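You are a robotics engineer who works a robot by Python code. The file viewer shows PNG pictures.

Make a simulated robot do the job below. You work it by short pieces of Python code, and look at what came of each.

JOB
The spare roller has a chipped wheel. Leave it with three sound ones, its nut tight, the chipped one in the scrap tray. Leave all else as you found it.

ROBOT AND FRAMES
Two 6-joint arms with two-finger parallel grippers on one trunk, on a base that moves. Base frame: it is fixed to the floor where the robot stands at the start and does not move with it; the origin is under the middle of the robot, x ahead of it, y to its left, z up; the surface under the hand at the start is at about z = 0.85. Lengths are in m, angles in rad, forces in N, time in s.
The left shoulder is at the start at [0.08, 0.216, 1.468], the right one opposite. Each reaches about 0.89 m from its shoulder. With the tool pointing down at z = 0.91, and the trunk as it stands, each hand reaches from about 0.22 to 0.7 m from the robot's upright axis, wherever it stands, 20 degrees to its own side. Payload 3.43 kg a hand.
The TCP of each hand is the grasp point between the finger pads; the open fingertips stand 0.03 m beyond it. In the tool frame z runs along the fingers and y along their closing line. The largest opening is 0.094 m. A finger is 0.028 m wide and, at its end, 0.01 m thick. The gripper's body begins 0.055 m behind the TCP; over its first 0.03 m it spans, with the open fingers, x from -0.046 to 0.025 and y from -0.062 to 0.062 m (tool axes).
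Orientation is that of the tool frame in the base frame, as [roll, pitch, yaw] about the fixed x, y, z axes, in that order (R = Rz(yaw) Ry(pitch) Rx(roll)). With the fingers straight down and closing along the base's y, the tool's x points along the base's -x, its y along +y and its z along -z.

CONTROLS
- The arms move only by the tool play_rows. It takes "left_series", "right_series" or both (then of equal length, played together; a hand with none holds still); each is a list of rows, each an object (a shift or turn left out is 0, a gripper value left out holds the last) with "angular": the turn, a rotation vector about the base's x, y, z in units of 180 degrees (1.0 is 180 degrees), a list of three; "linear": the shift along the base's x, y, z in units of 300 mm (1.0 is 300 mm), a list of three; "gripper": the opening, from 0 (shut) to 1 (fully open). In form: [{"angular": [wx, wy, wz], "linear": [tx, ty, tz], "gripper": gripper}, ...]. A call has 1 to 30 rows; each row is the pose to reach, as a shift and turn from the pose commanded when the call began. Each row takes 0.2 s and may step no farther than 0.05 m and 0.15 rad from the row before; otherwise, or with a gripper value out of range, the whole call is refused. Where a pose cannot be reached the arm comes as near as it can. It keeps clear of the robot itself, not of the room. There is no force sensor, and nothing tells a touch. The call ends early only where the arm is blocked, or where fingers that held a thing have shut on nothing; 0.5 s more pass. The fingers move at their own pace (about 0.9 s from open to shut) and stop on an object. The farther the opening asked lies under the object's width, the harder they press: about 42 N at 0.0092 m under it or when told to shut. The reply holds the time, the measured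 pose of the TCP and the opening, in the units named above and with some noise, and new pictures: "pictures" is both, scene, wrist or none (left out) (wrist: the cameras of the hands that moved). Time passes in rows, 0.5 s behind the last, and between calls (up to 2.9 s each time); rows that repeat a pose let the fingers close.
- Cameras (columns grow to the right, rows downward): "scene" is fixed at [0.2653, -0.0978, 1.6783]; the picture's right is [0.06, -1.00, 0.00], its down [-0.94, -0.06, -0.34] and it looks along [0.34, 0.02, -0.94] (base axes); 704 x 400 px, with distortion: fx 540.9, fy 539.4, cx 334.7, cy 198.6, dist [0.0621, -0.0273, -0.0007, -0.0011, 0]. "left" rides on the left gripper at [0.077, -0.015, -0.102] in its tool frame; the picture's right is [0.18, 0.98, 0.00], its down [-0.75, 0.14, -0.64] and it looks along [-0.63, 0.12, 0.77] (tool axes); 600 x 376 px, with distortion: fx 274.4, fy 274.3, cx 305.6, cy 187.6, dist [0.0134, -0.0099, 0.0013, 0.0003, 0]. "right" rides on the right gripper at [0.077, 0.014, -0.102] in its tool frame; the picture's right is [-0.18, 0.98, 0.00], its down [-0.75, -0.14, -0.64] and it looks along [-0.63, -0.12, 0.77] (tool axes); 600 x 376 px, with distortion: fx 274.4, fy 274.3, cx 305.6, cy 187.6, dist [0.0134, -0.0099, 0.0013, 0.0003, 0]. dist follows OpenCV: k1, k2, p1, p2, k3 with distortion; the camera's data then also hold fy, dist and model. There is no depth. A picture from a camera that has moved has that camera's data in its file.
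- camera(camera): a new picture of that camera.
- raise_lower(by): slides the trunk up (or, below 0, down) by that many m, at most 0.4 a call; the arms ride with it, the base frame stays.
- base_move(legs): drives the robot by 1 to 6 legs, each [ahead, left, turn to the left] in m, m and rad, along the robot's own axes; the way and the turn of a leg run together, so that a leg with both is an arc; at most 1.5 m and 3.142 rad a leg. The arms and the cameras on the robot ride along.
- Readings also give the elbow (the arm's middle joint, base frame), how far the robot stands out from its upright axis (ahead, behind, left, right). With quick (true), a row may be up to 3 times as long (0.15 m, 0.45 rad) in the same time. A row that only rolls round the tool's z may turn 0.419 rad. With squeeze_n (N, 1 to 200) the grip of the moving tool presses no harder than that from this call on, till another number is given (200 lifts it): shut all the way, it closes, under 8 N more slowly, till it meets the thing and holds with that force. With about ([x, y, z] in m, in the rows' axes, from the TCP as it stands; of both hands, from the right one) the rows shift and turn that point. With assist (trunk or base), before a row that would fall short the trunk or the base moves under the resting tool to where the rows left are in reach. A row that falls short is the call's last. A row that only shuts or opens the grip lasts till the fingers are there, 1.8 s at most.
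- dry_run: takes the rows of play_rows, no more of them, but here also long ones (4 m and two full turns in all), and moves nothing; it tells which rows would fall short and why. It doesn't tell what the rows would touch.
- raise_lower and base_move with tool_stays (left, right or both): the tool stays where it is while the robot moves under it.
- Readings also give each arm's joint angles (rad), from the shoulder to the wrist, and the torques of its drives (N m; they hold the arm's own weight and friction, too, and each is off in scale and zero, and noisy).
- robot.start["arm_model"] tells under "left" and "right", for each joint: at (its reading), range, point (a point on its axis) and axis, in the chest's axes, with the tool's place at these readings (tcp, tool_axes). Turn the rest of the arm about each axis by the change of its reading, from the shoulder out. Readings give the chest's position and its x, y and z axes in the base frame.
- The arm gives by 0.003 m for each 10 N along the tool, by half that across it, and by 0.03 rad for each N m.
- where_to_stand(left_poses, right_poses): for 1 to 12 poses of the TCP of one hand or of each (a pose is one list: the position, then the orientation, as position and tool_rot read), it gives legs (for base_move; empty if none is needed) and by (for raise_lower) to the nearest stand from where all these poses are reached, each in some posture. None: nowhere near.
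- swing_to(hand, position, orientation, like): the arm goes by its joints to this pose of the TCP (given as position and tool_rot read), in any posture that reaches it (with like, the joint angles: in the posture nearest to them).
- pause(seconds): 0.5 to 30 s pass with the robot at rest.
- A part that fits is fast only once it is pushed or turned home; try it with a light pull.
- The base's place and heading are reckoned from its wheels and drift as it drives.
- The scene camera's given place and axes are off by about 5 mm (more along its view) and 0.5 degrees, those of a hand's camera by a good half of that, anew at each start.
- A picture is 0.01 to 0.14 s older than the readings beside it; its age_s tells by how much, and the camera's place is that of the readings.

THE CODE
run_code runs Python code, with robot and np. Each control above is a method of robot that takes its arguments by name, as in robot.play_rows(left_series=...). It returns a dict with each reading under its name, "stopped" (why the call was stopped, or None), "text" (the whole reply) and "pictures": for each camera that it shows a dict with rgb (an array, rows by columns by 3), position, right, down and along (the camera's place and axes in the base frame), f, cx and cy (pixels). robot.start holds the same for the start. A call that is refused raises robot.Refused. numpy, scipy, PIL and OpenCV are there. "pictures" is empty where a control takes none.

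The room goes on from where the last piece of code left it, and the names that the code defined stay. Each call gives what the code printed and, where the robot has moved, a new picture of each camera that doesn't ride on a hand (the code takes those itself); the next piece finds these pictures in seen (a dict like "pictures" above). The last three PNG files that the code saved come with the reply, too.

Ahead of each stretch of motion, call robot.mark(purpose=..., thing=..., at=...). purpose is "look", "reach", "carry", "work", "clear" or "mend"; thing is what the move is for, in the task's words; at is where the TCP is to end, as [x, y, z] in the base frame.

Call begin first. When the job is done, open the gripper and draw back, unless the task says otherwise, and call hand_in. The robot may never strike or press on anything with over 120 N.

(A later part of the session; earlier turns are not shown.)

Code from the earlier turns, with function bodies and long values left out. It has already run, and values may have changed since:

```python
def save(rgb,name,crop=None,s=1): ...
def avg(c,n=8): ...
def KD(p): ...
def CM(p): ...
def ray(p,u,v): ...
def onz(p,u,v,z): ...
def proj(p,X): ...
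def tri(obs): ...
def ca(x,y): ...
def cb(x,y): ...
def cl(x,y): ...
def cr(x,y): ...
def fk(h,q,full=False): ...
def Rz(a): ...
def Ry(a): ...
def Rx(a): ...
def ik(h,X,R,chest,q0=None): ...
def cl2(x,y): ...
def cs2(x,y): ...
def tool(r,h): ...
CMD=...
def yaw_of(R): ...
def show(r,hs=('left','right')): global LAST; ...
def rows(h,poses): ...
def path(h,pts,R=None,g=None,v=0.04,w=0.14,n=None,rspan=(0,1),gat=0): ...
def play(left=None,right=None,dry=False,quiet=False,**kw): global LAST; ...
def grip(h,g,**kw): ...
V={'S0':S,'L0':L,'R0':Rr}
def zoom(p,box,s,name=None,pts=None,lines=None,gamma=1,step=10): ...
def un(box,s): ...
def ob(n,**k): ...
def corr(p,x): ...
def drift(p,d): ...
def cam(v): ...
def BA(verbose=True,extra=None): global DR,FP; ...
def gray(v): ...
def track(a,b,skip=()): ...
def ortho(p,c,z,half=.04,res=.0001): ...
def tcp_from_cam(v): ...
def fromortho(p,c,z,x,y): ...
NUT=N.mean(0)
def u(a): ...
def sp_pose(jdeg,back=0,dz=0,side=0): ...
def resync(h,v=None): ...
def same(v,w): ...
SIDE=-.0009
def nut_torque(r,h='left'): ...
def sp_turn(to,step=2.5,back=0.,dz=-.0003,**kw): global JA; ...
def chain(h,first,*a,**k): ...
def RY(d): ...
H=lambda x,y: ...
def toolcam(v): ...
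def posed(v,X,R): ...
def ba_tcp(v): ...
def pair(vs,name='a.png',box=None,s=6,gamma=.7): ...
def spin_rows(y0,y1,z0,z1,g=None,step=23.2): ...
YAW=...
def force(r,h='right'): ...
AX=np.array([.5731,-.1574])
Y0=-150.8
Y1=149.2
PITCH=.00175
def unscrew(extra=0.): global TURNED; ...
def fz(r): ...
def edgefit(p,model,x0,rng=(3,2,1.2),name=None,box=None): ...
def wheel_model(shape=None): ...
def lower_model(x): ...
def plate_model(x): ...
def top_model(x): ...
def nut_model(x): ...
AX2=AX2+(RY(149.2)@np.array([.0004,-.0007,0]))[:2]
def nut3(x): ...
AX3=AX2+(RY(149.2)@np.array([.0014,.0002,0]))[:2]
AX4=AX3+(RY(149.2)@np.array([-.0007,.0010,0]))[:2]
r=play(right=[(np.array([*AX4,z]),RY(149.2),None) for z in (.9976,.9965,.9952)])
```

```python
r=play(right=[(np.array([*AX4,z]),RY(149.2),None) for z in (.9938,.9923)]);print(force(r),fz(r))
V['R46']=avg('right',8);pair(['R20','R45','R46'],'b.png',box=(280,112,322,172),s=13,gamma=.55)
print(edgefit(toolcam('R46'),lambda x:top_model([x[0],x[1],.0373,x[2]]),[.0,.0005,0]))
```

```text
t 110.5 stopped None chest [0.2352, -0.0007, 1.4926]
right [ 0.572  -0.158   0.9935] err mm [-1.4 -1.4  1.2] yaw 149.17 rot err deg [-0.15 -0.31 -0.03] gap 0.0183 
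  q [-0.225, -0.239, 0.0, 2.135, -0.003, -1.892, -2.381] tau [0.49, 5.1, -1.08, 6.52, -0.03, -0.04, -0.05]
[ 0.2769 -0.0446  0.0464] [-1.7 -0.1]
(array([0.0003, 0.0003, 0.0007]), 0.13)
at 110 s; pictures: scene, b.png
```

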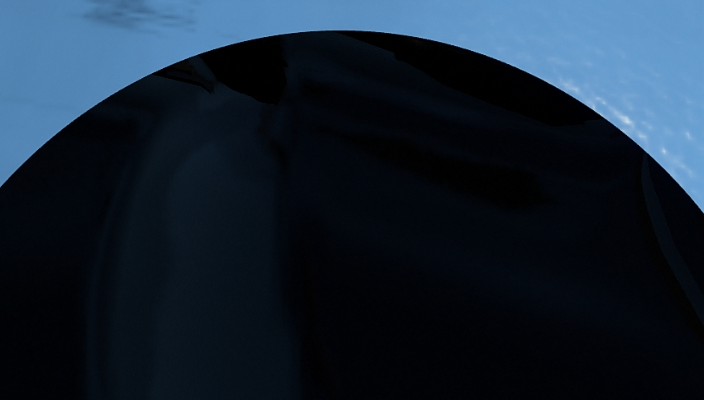

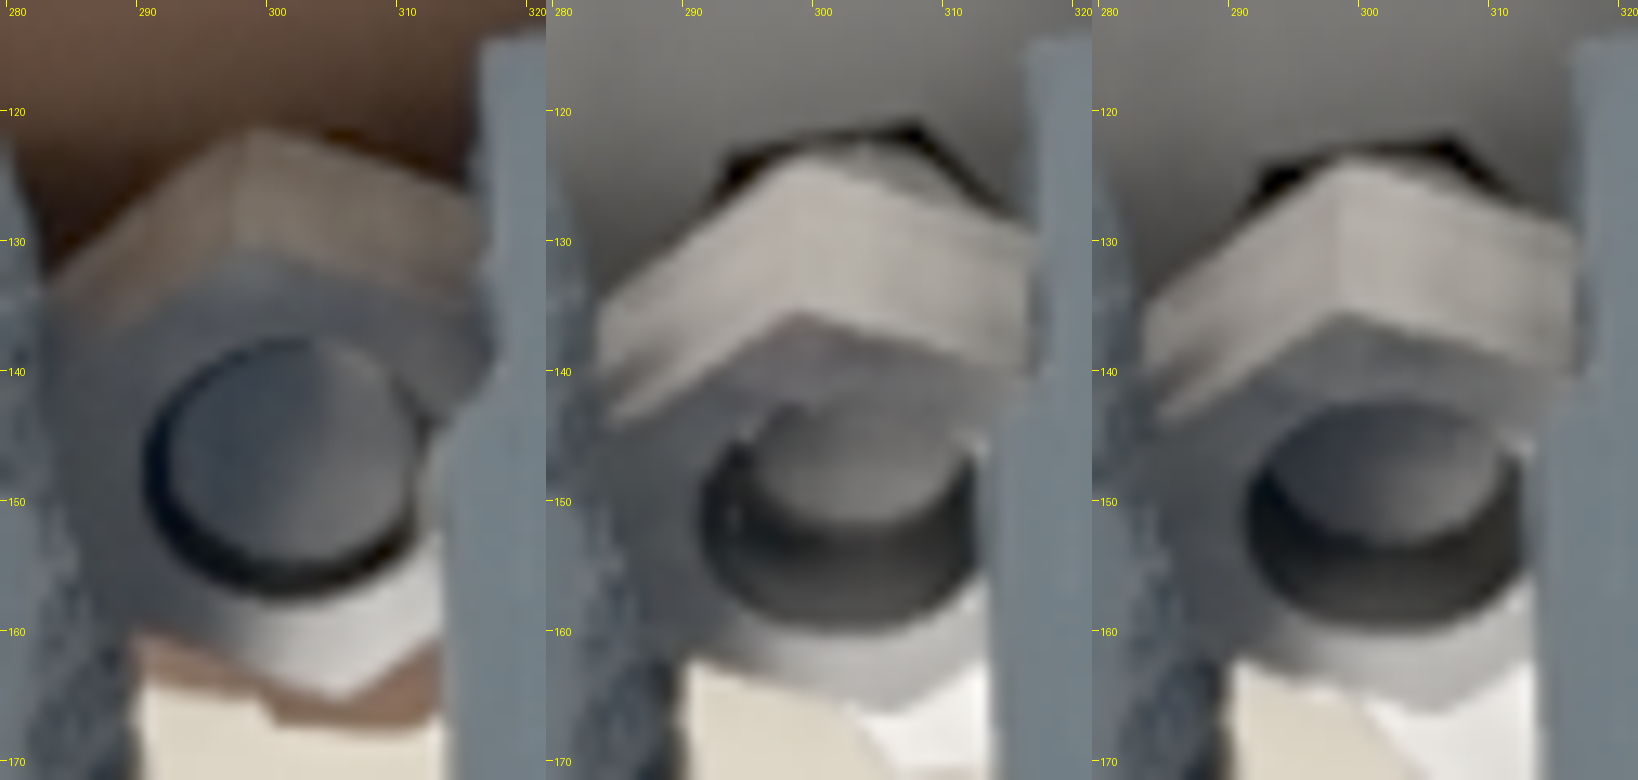

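```python
r=grip('right',.27);print(force(r),fz(r))
V['R47']=avg('right',8);pair(['R20','R46','R47'],'b.png',box=(278,112,326,172),s=12,gamma=.55)
print(edgefit(toolcam('R47'),lambda x:top_model([x[0],x[1],.0373,x[2]]),[.0,.0005,0]))
```

```text
t 111.2 stopped None chest [0.2352, -0.0007, 1.4926]
right [ 0.5725 -0.1573  0.9936] err mm [-0.9 -0.7  1.3] yaw 149.17 rot err deg [-0.03 -0.12 -0.03] gap 0.0257 
  q [-0.223, -0.237, 0.0, 2.131, -0.002, -1.894, -2.382] tau [-0.2, 4.41, -1.19, 6.81, -0.15, 0.0, 0.0]
[ 0.4564 -0.0461  0.0091] [-4.8  0.8]
(array([-0.0005,  0.0006, -0.0012]), 0.13)
at 111 s; pictures: scene, b.png
```

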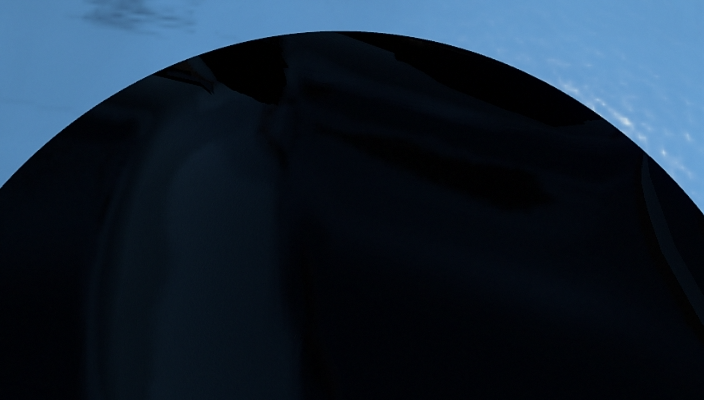

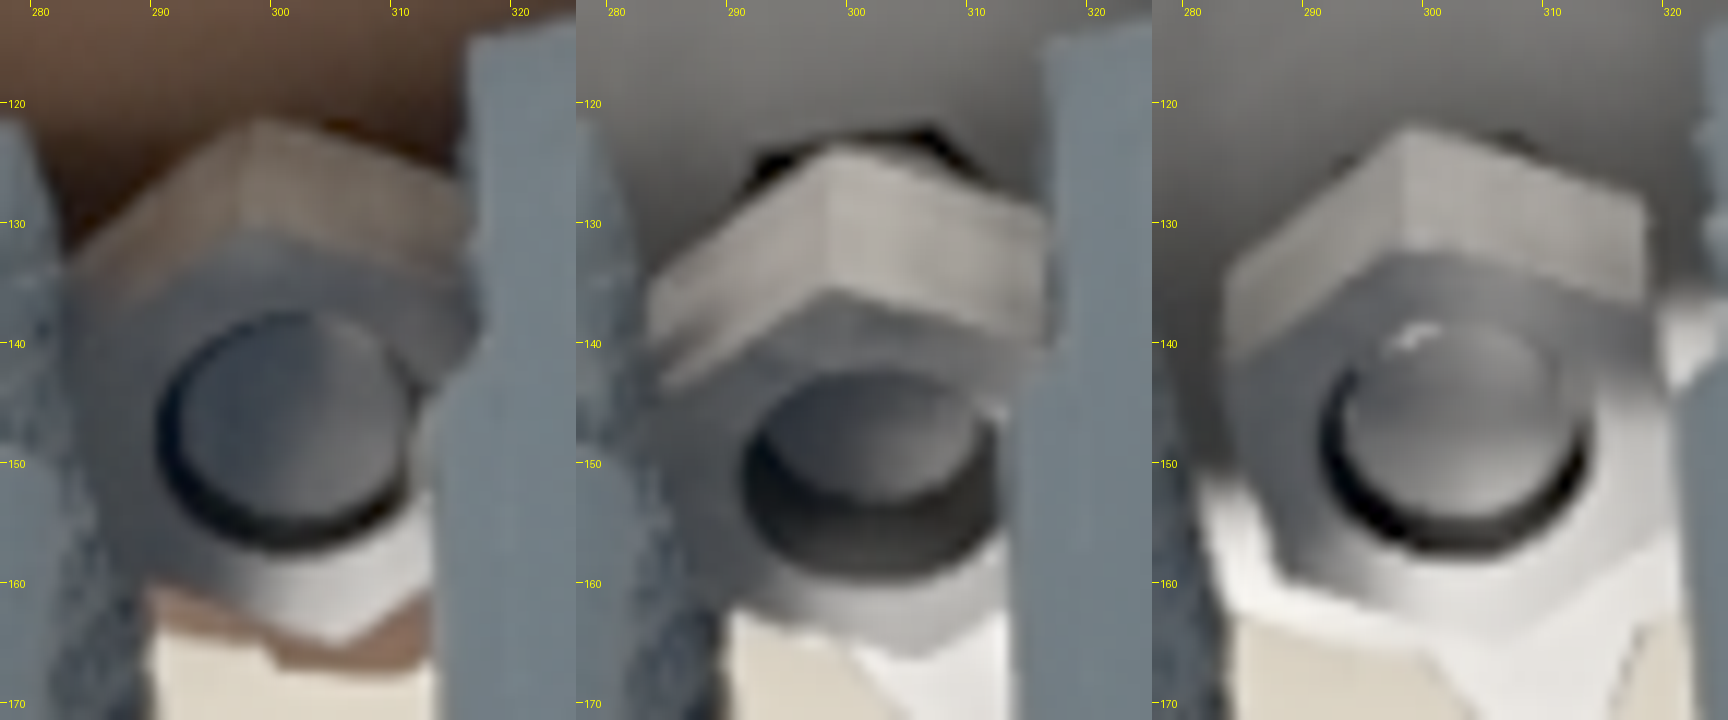

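```python
AX=AX4+(RY(149.2)@np.array([0,.0004,0]))[:2];NUT[:2]=AX
robot.mark(purpose='work',thing='nut (screw on by hand)',at=[*AX,.9866])
X,R=CMD['right']
r=play(right=[(X,R,0.),(np.array([*AX,.9912]),RY(Y1-3),None)]+spin_rows(Y1-3,Y0,.9912,.9898),squeeze_n=16);print(force(r),fz(r))
V['R48']=avg('right',6);pair(['R19','R47','R48'],'b.png',box=(278,112,326,172),s=12,gamma=.55)
```

```text
t 115.3 stopped None chest [0.2347, -0.0006, 1.4926]
right [ 0.571  -0.1571  0.9908] err mm [-2.1 -0.1  1. ] yaw -150.95 rot err deg [ 0.05 -0.17 -0.15] gap 0.0185 
  q [-0.22, -0.241, 0.0, 2.128, 0.0, -1.885, 2.857] tau [0.0, 4.22, -1.06, 5.85, -0.15, 0.03, -0.02]
[ 0.613  -0.1514  0.026 ] [-5.6 -2.4]
at 115 s; pictures: scene, b.png
```

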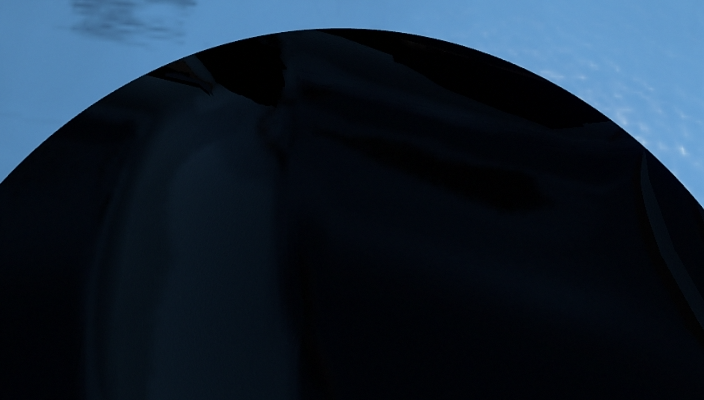

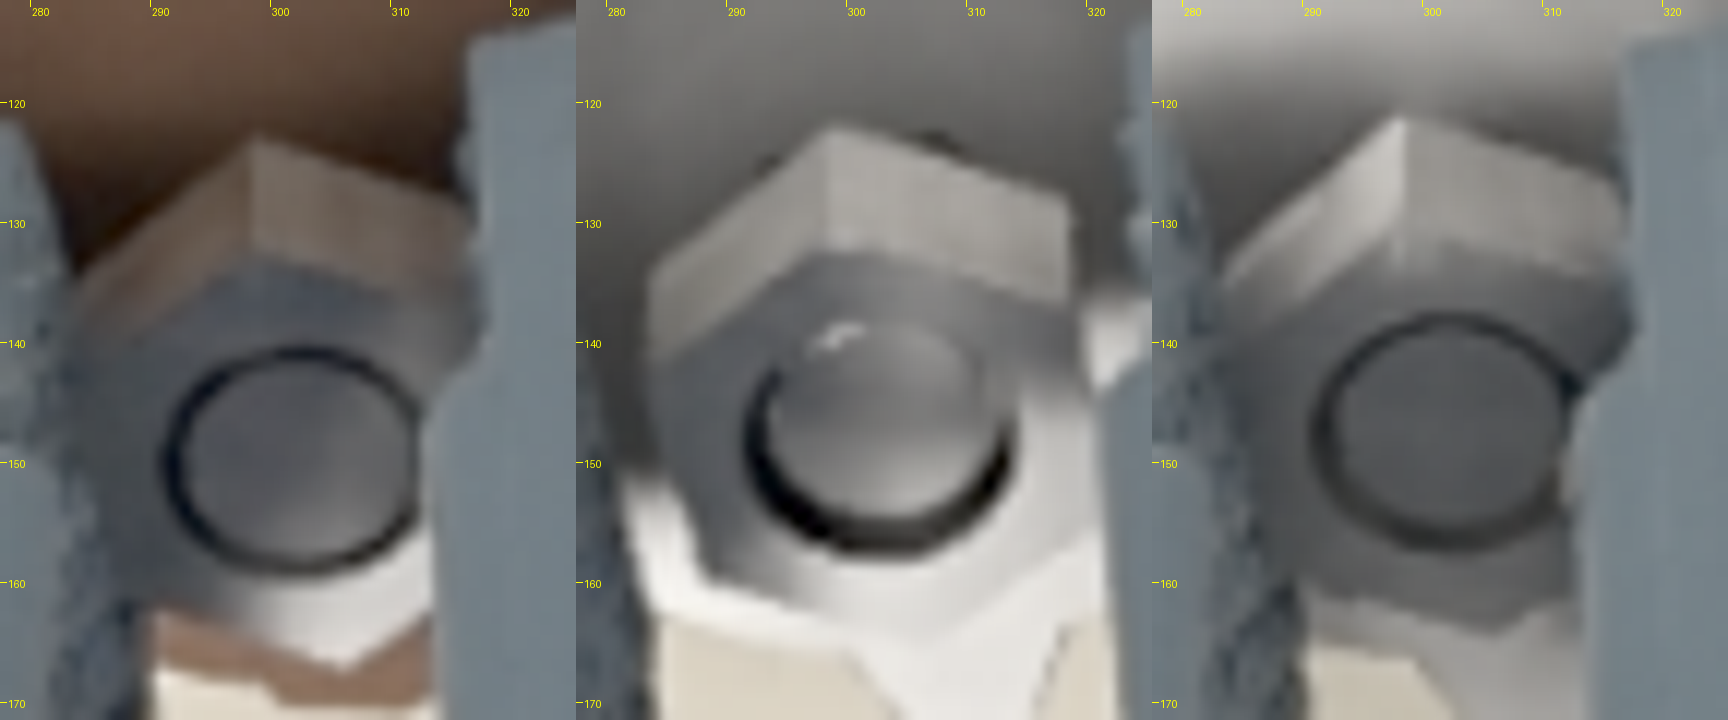

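```python
REM=780.
def screw(deg=300,ystart=Y1):
    global REM,YAW
    z0=.9866+PITCH*REM/360;z1=z0-PITCH*deg/360
    X,R=CMD['right']
    pr=[(X,R,.34)]+spin_rows(YAW,ystart,X[2],z0)
    pr+=[(pr[-1][0],pr[-1][1],0.)]+spin_rows(ystart,ystart-deg,z0,z1)
    r=play(right=pr);REM-=deg;YAW=ystart-deg;print(REM,force(r),fz(r));return r
YAW=Y0
r=screw();V['R49']=avg('right',6);vs=['R49']
if not r['stopped'] and r['right_finger_gap']<.019 and abs(force(r)[2])<.15:
    r=screw();V['R50']=avg('right',6);vs+=['R50']
pair(['R18','R17']+vs,'b.png',box=(280,112,322,172),s=10,gamma=.55)
```

```text
t 123.6 stopped None chest [0.2352, -0.0006, 1.4925]
right [ 0.5725 -0.1587  0.9879] err mm [-0.6 -1.7 -1. ] yaw -150.84 rot err deg [ 0.21 -0.08 -0.04] gap 0.0185 
  q [-0.218, -0.241, 0.0, 2.121, 0.003, -1.876, 2.852] tau [0.29, 6.82, -0.94, 8.98, -0.13, 0.01, -0.05]
480.0 [ 0.5535 -0.2833  0.0511] [4.5 7.6]
t 131.5 stopped None chest [0.235, -0.0005, 1.4926]
right [ 0.572  -0.1589  0.9875] err mm [-1.1 -1.9  0. ] yaw -150.66 rot err deg [-0.09  0.08  0.14] gap 0.0185 
  q [-0.222, -0.241, 0.0, 2.119, -0.002, -1.88, 2.85] tau [0.24, 6.14, -1.1, 7.81, -0.25, 0.11, 0.0]
180.0 [ 1.0585 -0.5444  0.0044] [1.  3.7]
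at 131 s; pictures: scene, b.png
```

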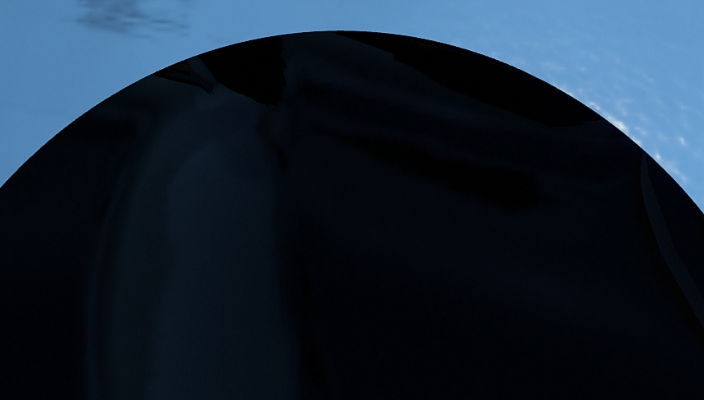

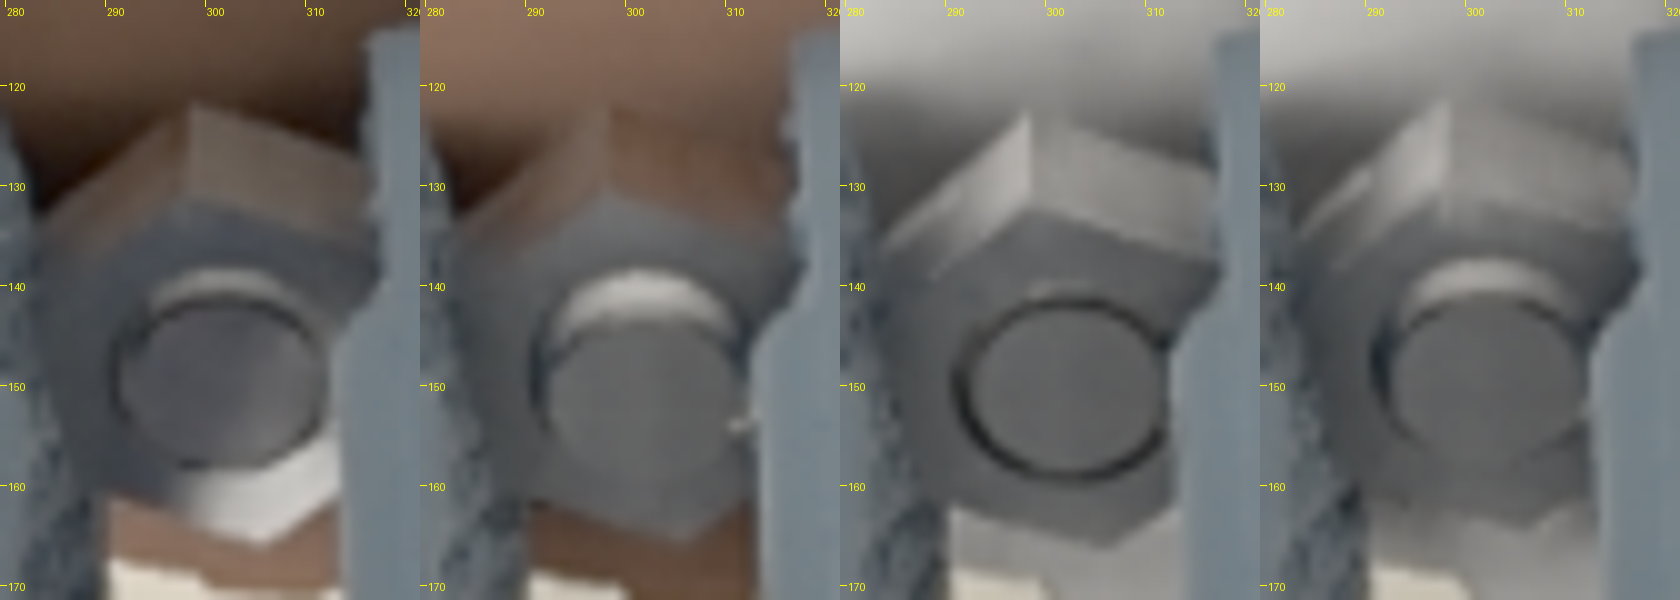

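```python
r=screw(155)
V['R51']=avg('right',6)
pair(['R17','R50','R51'],'b.png',box=(278,112,326,172),s=12,gamma=.55)
```

```text
t 138.2 stopped None chest [0.235, -0.001, 1.4926]
right [ 0.5722 -0.1585  0.9878] err mm [-0.9 -1.5  1.1] yaw -5.94 rot err deg [-0.1  -0.05 -0.14] gap 0.0186 
  q [-0.225, -0.239, 0.0, 2.119, -0.002, -1.88, 0.326] tau [-0.8, 5.07, -1.07, 6.26, 0.5, -0.15, 0.04]
25.0 [-0.834   2.6797 -0.0333] [-0.9 -0.6]
at 138 s; pictures: scene, b.png
```

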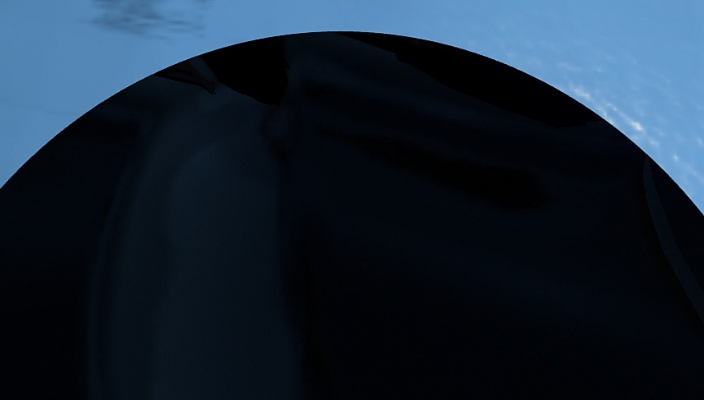

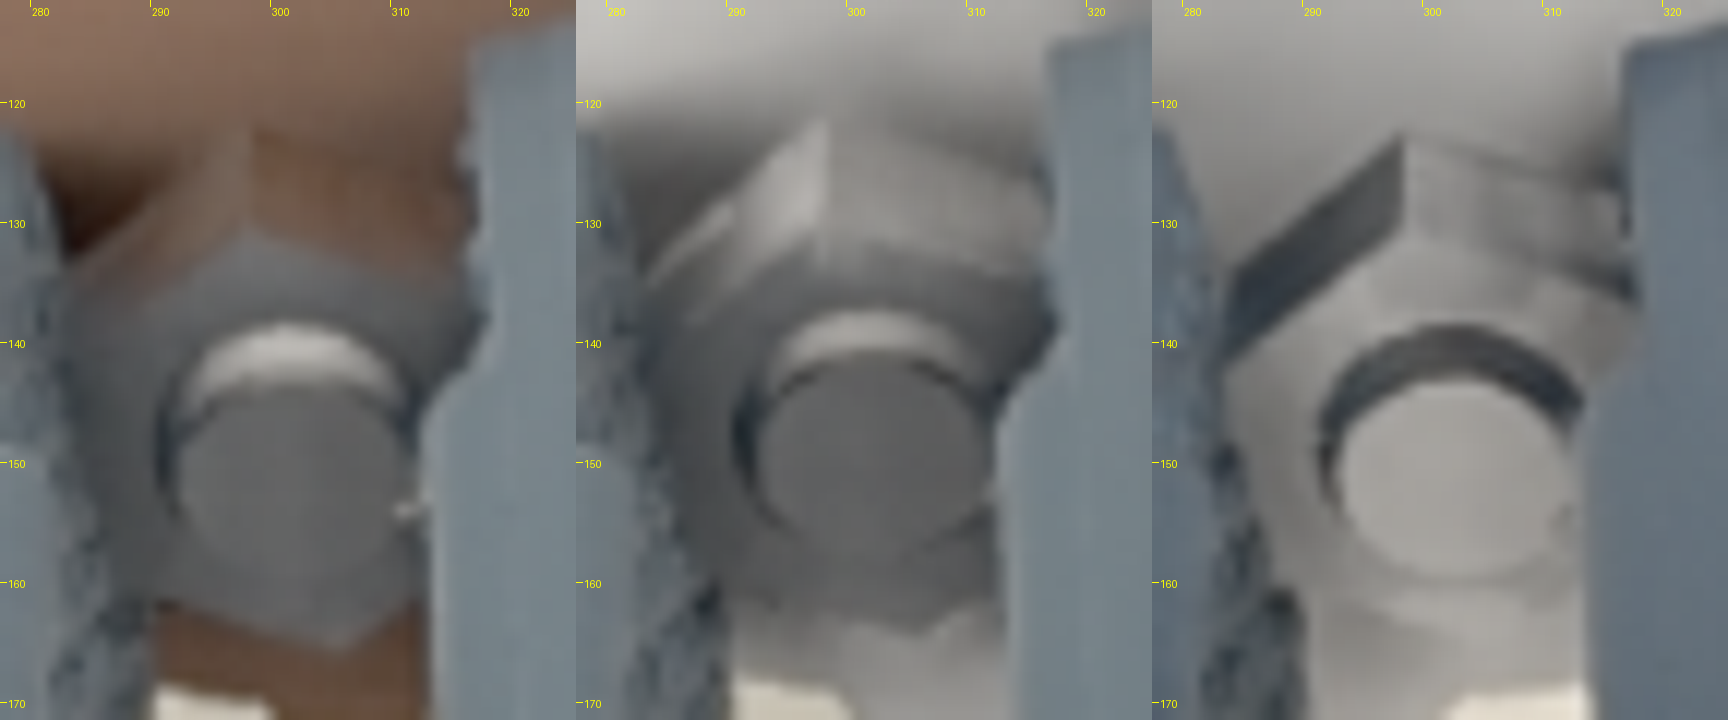

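```python
for i in range(9):
    YAW-=13
    r=play(right=[(CMD['right'][0],RY(YAW),None)],quiet=True)
    F=force(r);print(YAW,round(np.degrees(yaw_of(tool(r,'right')[1])),1),r['right_finger_gap'],F,r['right_joint torques'][6])
    if r['stopped'] or F[2]<-.14 or r['right_finger_gap']>.0192: break
V['R52']=avg('right',6)
pair(['R17','R51','R52'],'b.png',box=(278,112,326,172),s=12,gamma=.55)
```

```text
-18.80000000000001 -18.4 0.0195 [-0.2083  3.4539 -0.264 ] 0.27
at 139 s; pictures: scene, b.png
```

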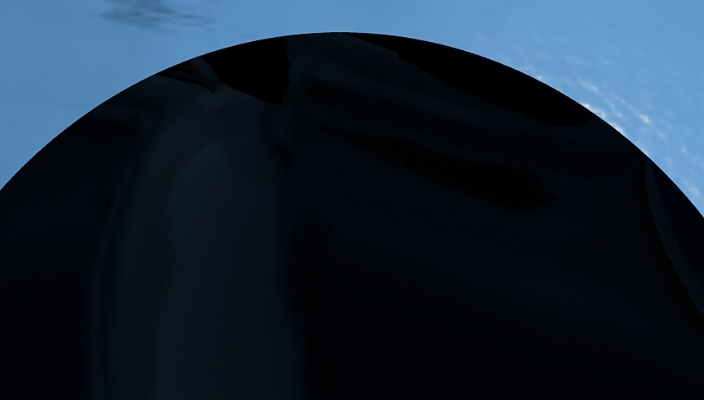

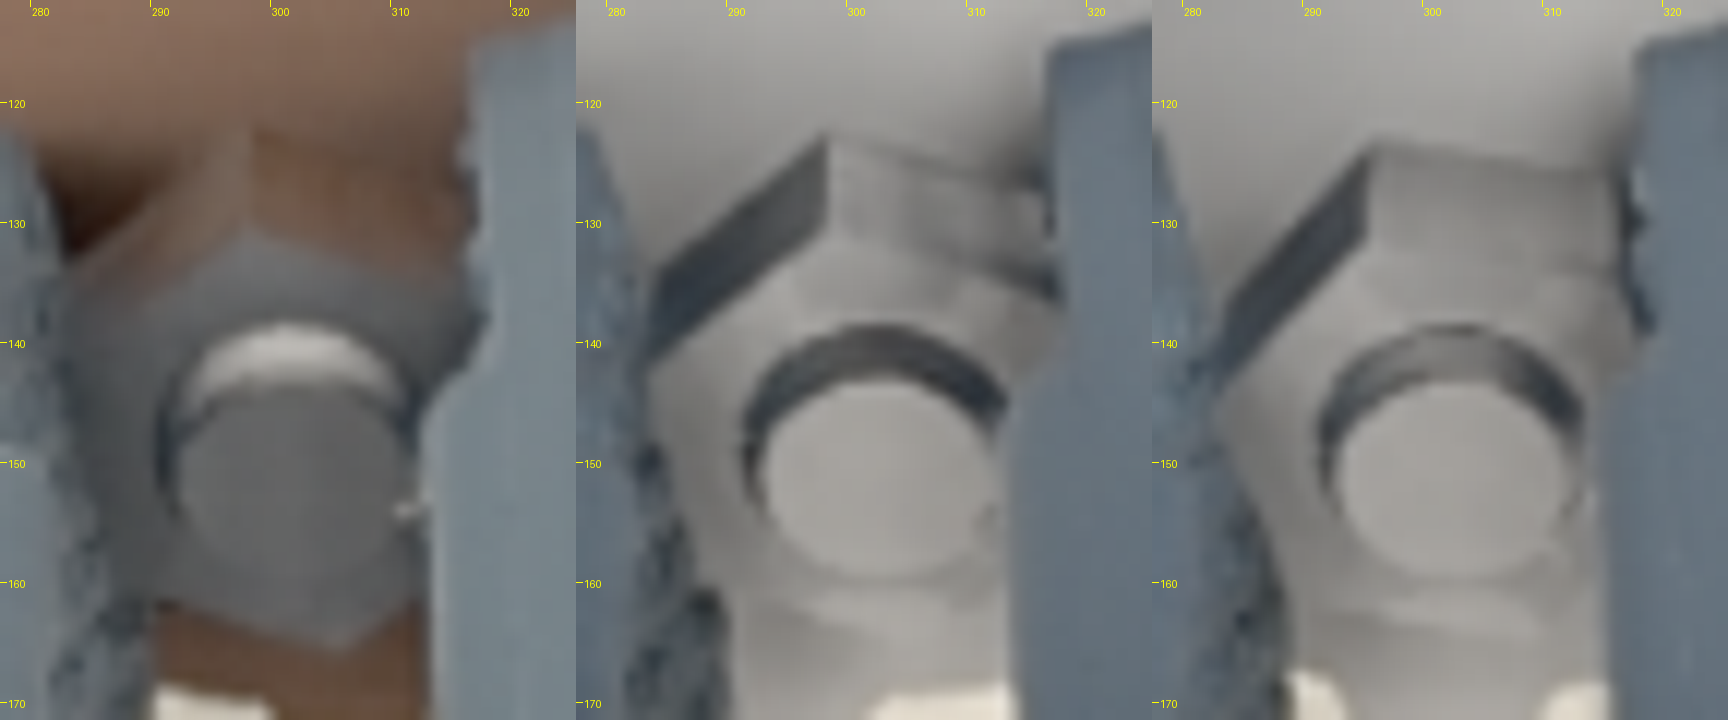

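```python
NUT[:2]=[.5721,-.1573]
WATCH=np.array([.607,-.209,1.013])
X,R=CMD['right']
pr=chain('right',[(X,R,.5)],[[*AX,1.004],[.583,-.172,1.012],WATCH],RY(110),g=1.,w=.148,rspan=(.08,1),gat=.4)
XL,RL=sp_pose(-70,.033,.002,SIDE)
pl=path('left',[XL+[-.004,.02,.003],XL],RL,v=.02)
pl=[(*CMD['left'],None)]*(len(pr)-len(pl))+pl
play(pl,pr,dry=True)
robot.mark(purpose='carry',thing='spanner to the nut',at=XL.tolist())
r=play(pl,pr)
V['R53']=avg('right',8);V['L53']=avg('left',4)
save(V['R53']['rgb'],'a.png',s=2);pair(['L9','L53'],'b.png',box=(240,0,380,250),s=4);ortho(cam('R53'),NUT,.9655).save('c.png')
```

```text
21 rows every row is in reach
t 143.9 stopped None chest [0.235, -0.0002, 1.4926]
left [ 0.5479 -0.021   0.9779] err mm [ 1.4 -1.4 -0.9] yaw -84.95 rot err deg [-0.07  0.09 -0.05] gap 0.0189 
  q [-0.792, -0.058, 0.0, 1.915, 0.0, -1.857, -0.689] tau [0.41, 7.94, 0.77, 7.48, 0.03, 0.01, 0.0]
right [ 0.6053 -0.2113  1.0153] err mm [-1.7 -2.3  2.3] yaw 109.76 rot err deg [-0.14  0.05 -0.24] gap 0.0937 
  q [-0.017, -0.143, 0.0, 2.117, -0.002, -1.974, -1.901] tau [0.23, 7.01, -0.89, 6.6, -0.11, -0.05, 0.03]
at 144 s; pictures: scene, a.png, b.png, c.png
```

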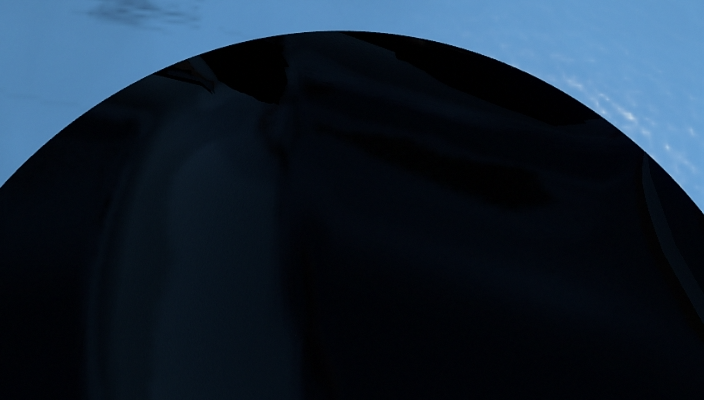

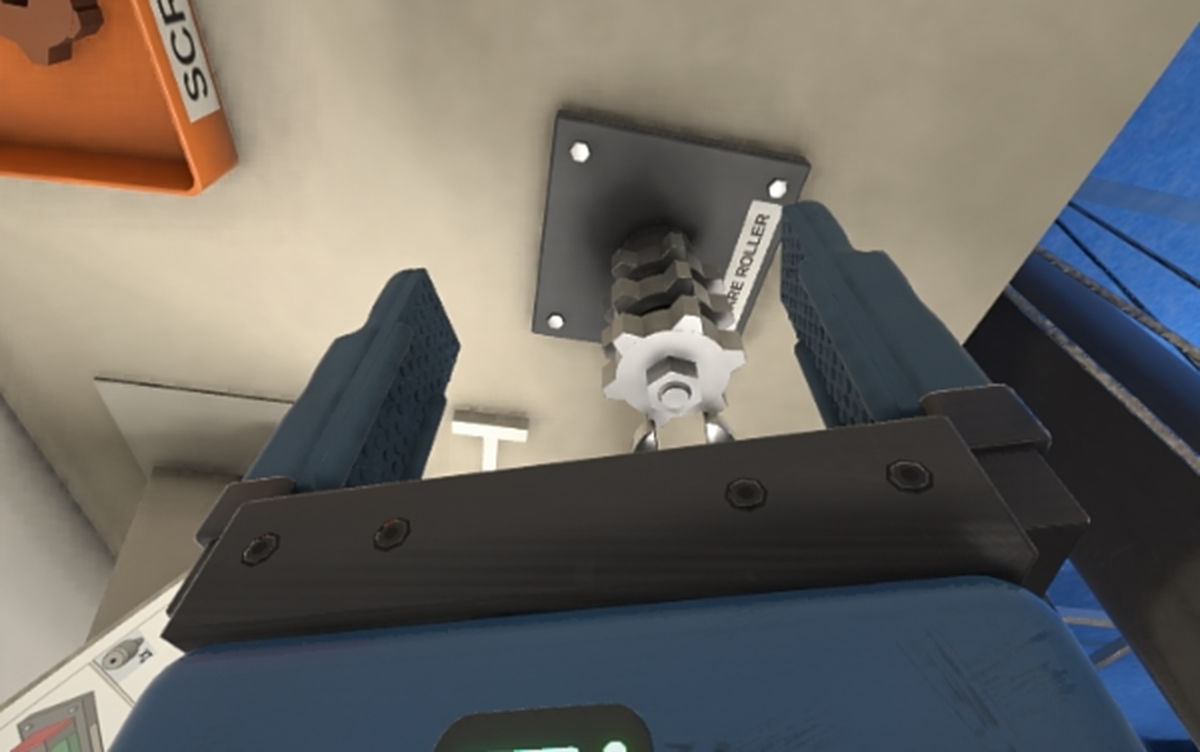

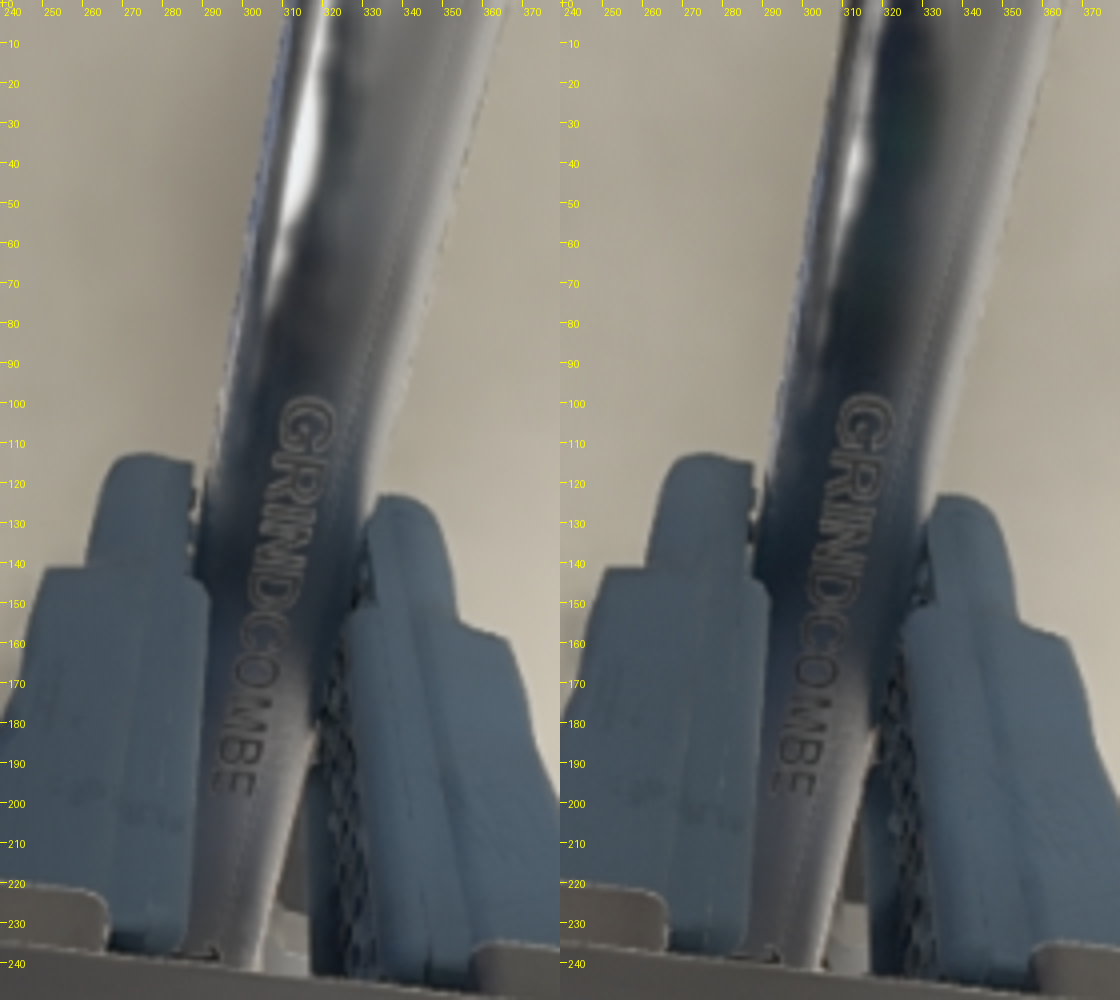

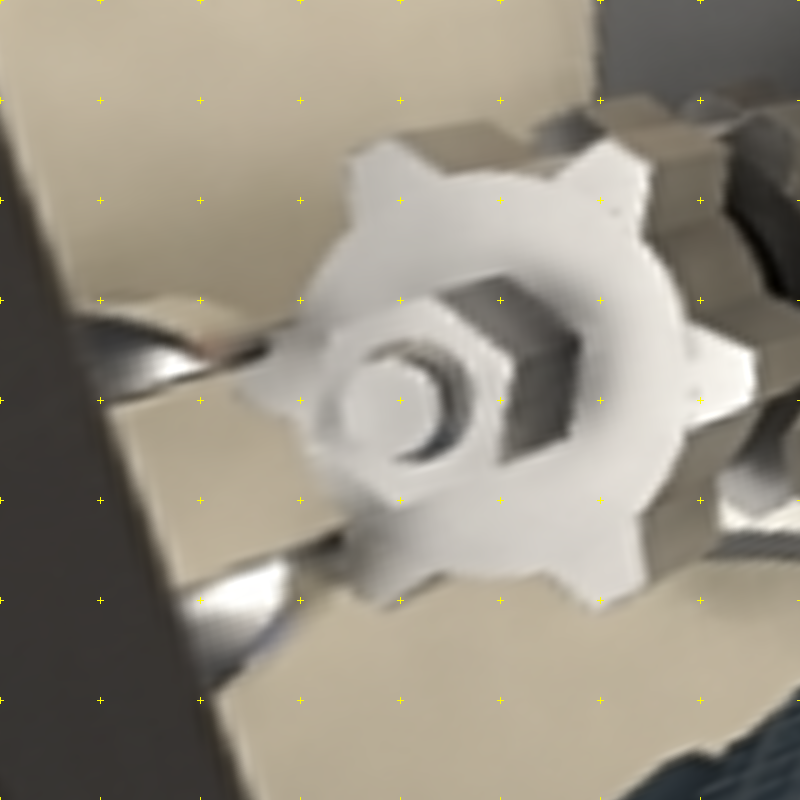

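```python
SIDE=-.0012;JA=-68.
X,R=sp_pose(JA,.0005,-.0001,SIDE)
robot.mark(purpose='work',thing='nut (tighten with the spanner)',at=sp_pose(-98)[0].tolist())
r=play(path('left',[sp_pose(JA,.025,0.0003,SIDE)[0],X],R,v=.007,rspan=(0,.35)));print(nut_torque(r))
V['R54']=avg('right',6);V['L54']=avg('left',3)
pair(['L10','L54'],'b.png',box=(240,0,380,250),s=3);ortho(same('R54','R53'),NUT,.9655).save('c.png')
```

```text
t 145.8 stopped None chest [0.2365, -0.0015, 1.4925]
left [ 0.5545 -0.0503  0.9758] err mm [ 0.9  0.5 -0.9] yaw -82.77 rot err deg [ 0.06 -0.03  0.13] gap 0.0189 
  q [-0.836, 0.012, 0.0, 1.833, -0.002, -1.845, -0.609] tau [-2.41, 13.4, 0.78, 7.48, 0.86, 1.6, -0.01]
[ 1.4368 -8.6259  0.0155]
at 146 s; pictures: scene, b.png, c.png
```

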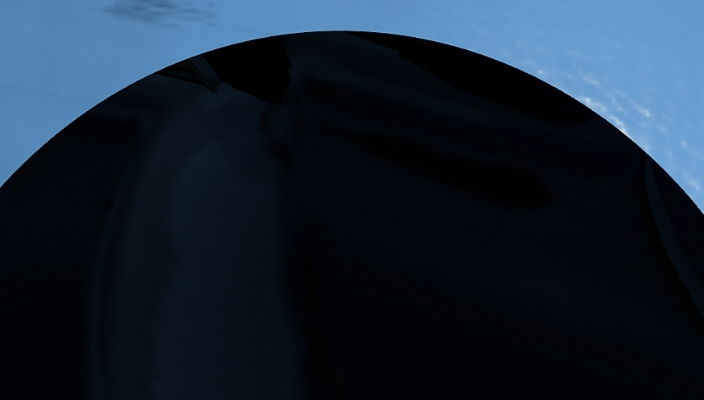

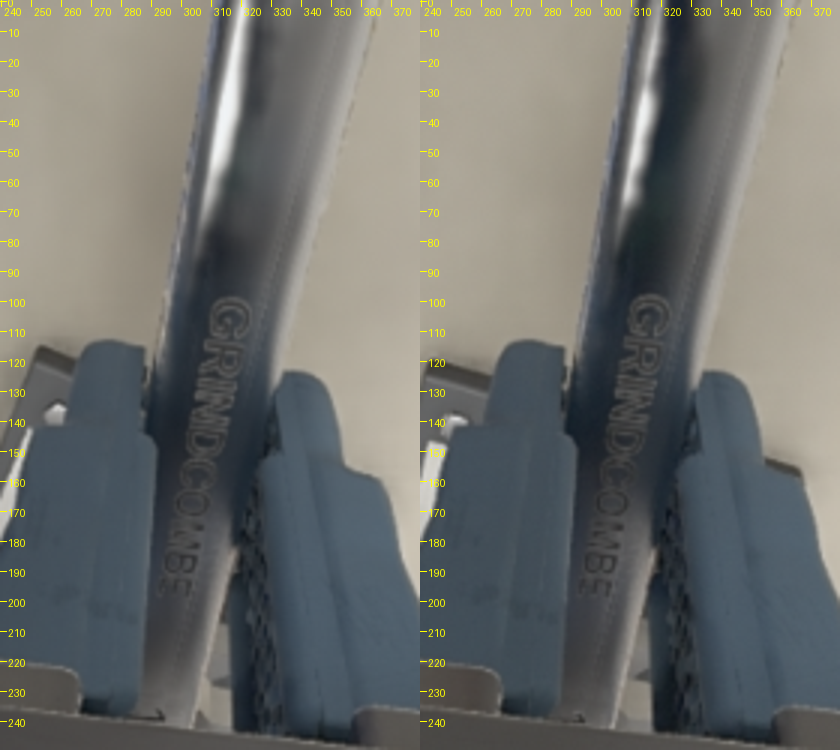

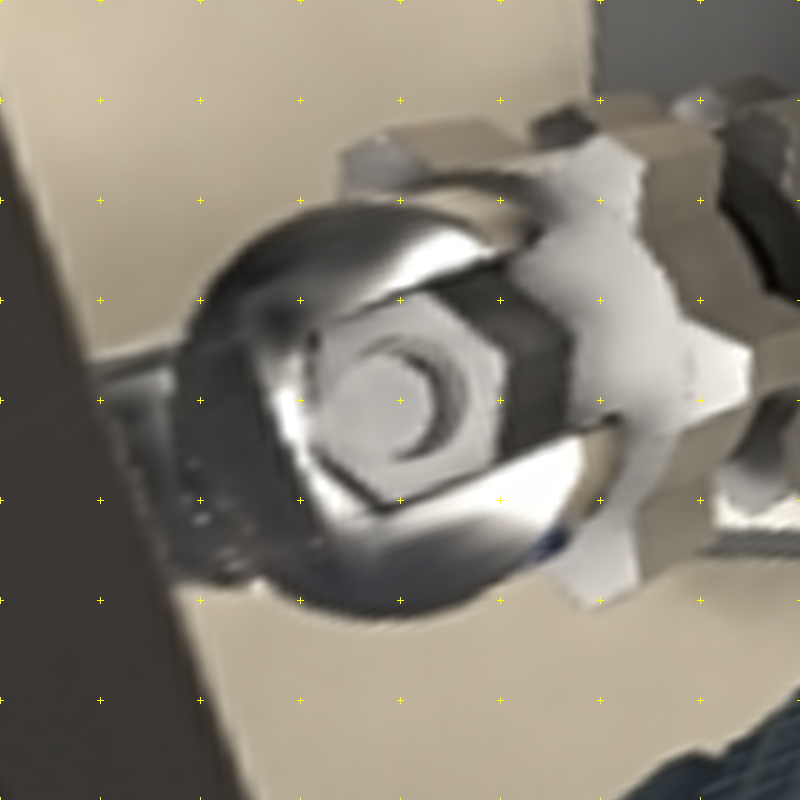

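```python
sp_turn(-108,back=.0015,dz=-.001,dry=True)
r=sp_turn(-87,back=.0015,dz=-.001);V['R55']=avg('right',4)
ortho(same('R55','R53'),NUT,.9655).save('a.png')
if not r['stopped'] and nut_torque(r)[2]>-1.3:
    r=sp_turn(-98,back=.0015,dz=-.001);V['R56']=avg('right',4);V['L56']=avg('left',3)
    ortho(same('R56','R53'),NUT,.9655).save('c.png');pair(['L54','L56'],'b.png',box=(240,0,380,250),s=3)
```

```text
16 rows every row is in reach
t 147.8 stopped None chest [0.2344, -0.0011, 1.4926]
left [ 0.5884 -0.05    0.9762] err mm [-0.8 -0.4  0.4] yaw -100.7 rot err deg [0.06 0.02 1.2 ] gap 0.0189 
  q [-0.77, 0.077, 0.0, 1.756, 0.0, -1.831, -0.988] tau [1.24, 11.32, 1.11, 6.62, -0.55, 0.11, -0.68]
Fx,Fy,torque at nut [ 3.0581  2.1287 -0.9115]
t 149.3 stopped None chest [0.2341, -0.0009, 1.4925]
left [ 0.6069 -0.0554  0.9762] err mm [-2.5 -0.6  0.4] yaw -111.42 rot err deg [0.09 0.06 1.48] gap 0.0192 
  q [-0.744, 0.124, 0.0, 1.696, 0.002, -1.822, -1.201] tau [1.23, 14.67, 0.91, 7.5, -0.64, 0.57, -0.86]
Fx,Fy,torque at nut [ 4.8805  1.188  -1.2602]
at 149 s; pictures: scene, a.png, c.png, b.png
```

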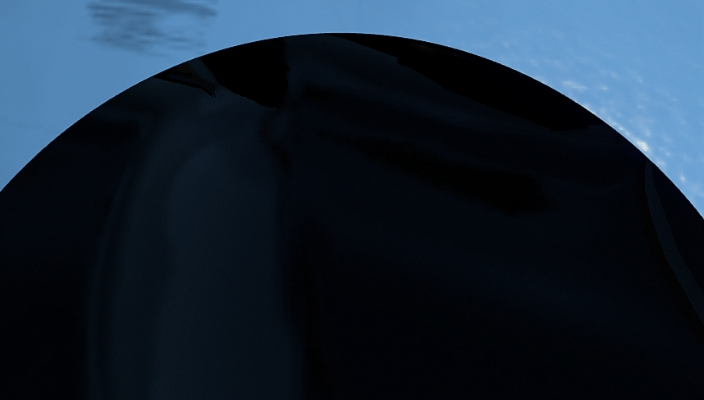

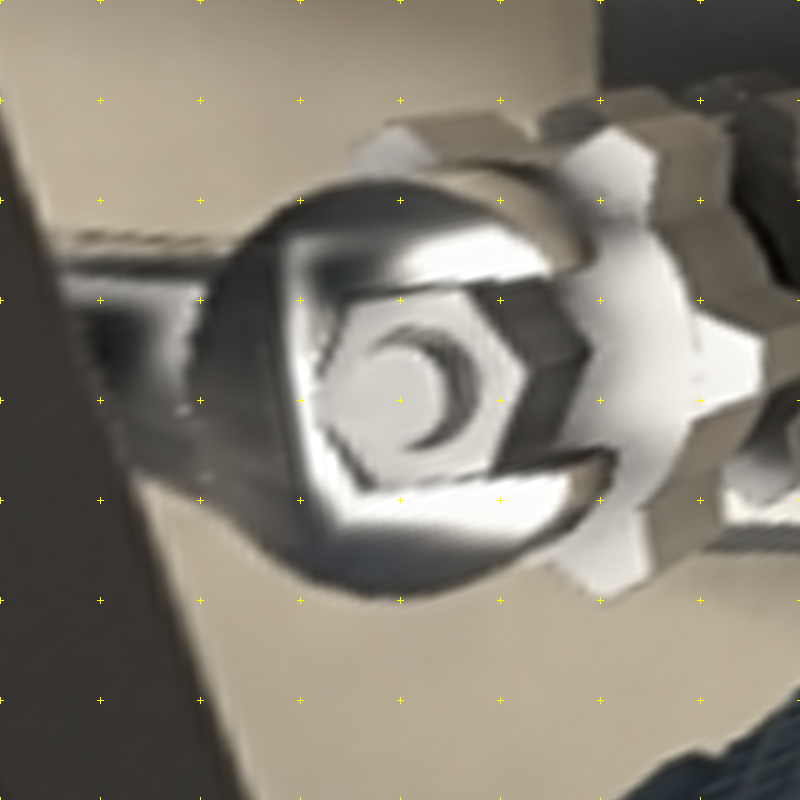

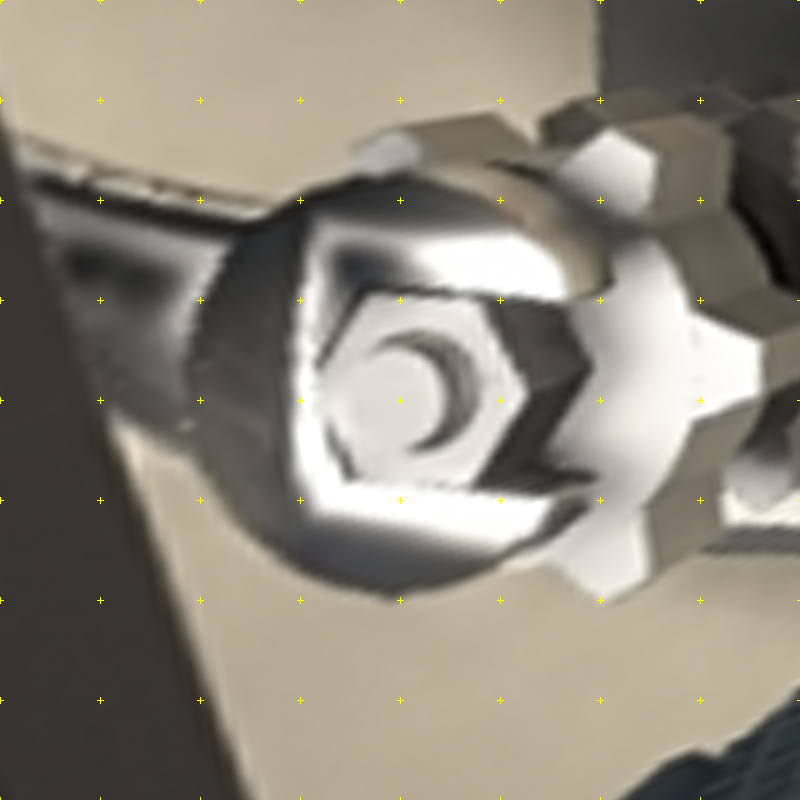

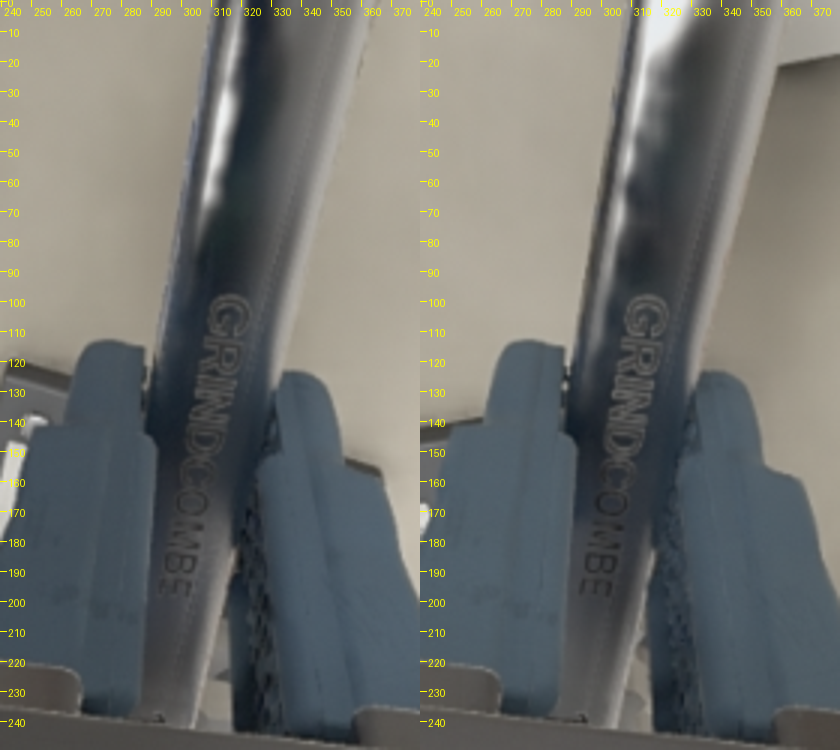

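```python
SIDE=.0002
r=sp_turn(-107.5,back=.0012,dz=-.001);V['R57']=avg('right',4);V['L57']=avg('left',3)
ortho(same('R57','R53'),NUT,.9655).save('c.png');pair(['L54','L57'],'b.png',box=(240,0,380,250),s=3)
```

```text
t 150.5 stopped None chest [0.2252, 0.0018, 1.4934]
left [ 0.608  -0.0569  0.9753] err mm [-19.1   6.2  -0.5] yaw -119.61 rot err deg [0.49 1.48 2.79] gap 0.0234 
  q [-0.731, 0.162, 0.0, 1.639, 0.016, -1.831, -1.353] tau [5.06, 28.13, 0.74, 10.95, -3.06, 7.22, -1.54]
Fx,Fy,torque at nut [ 35.0902 -10.2979  -5.3779]
at 150 s; pictures: scene, c.png, b.png
```

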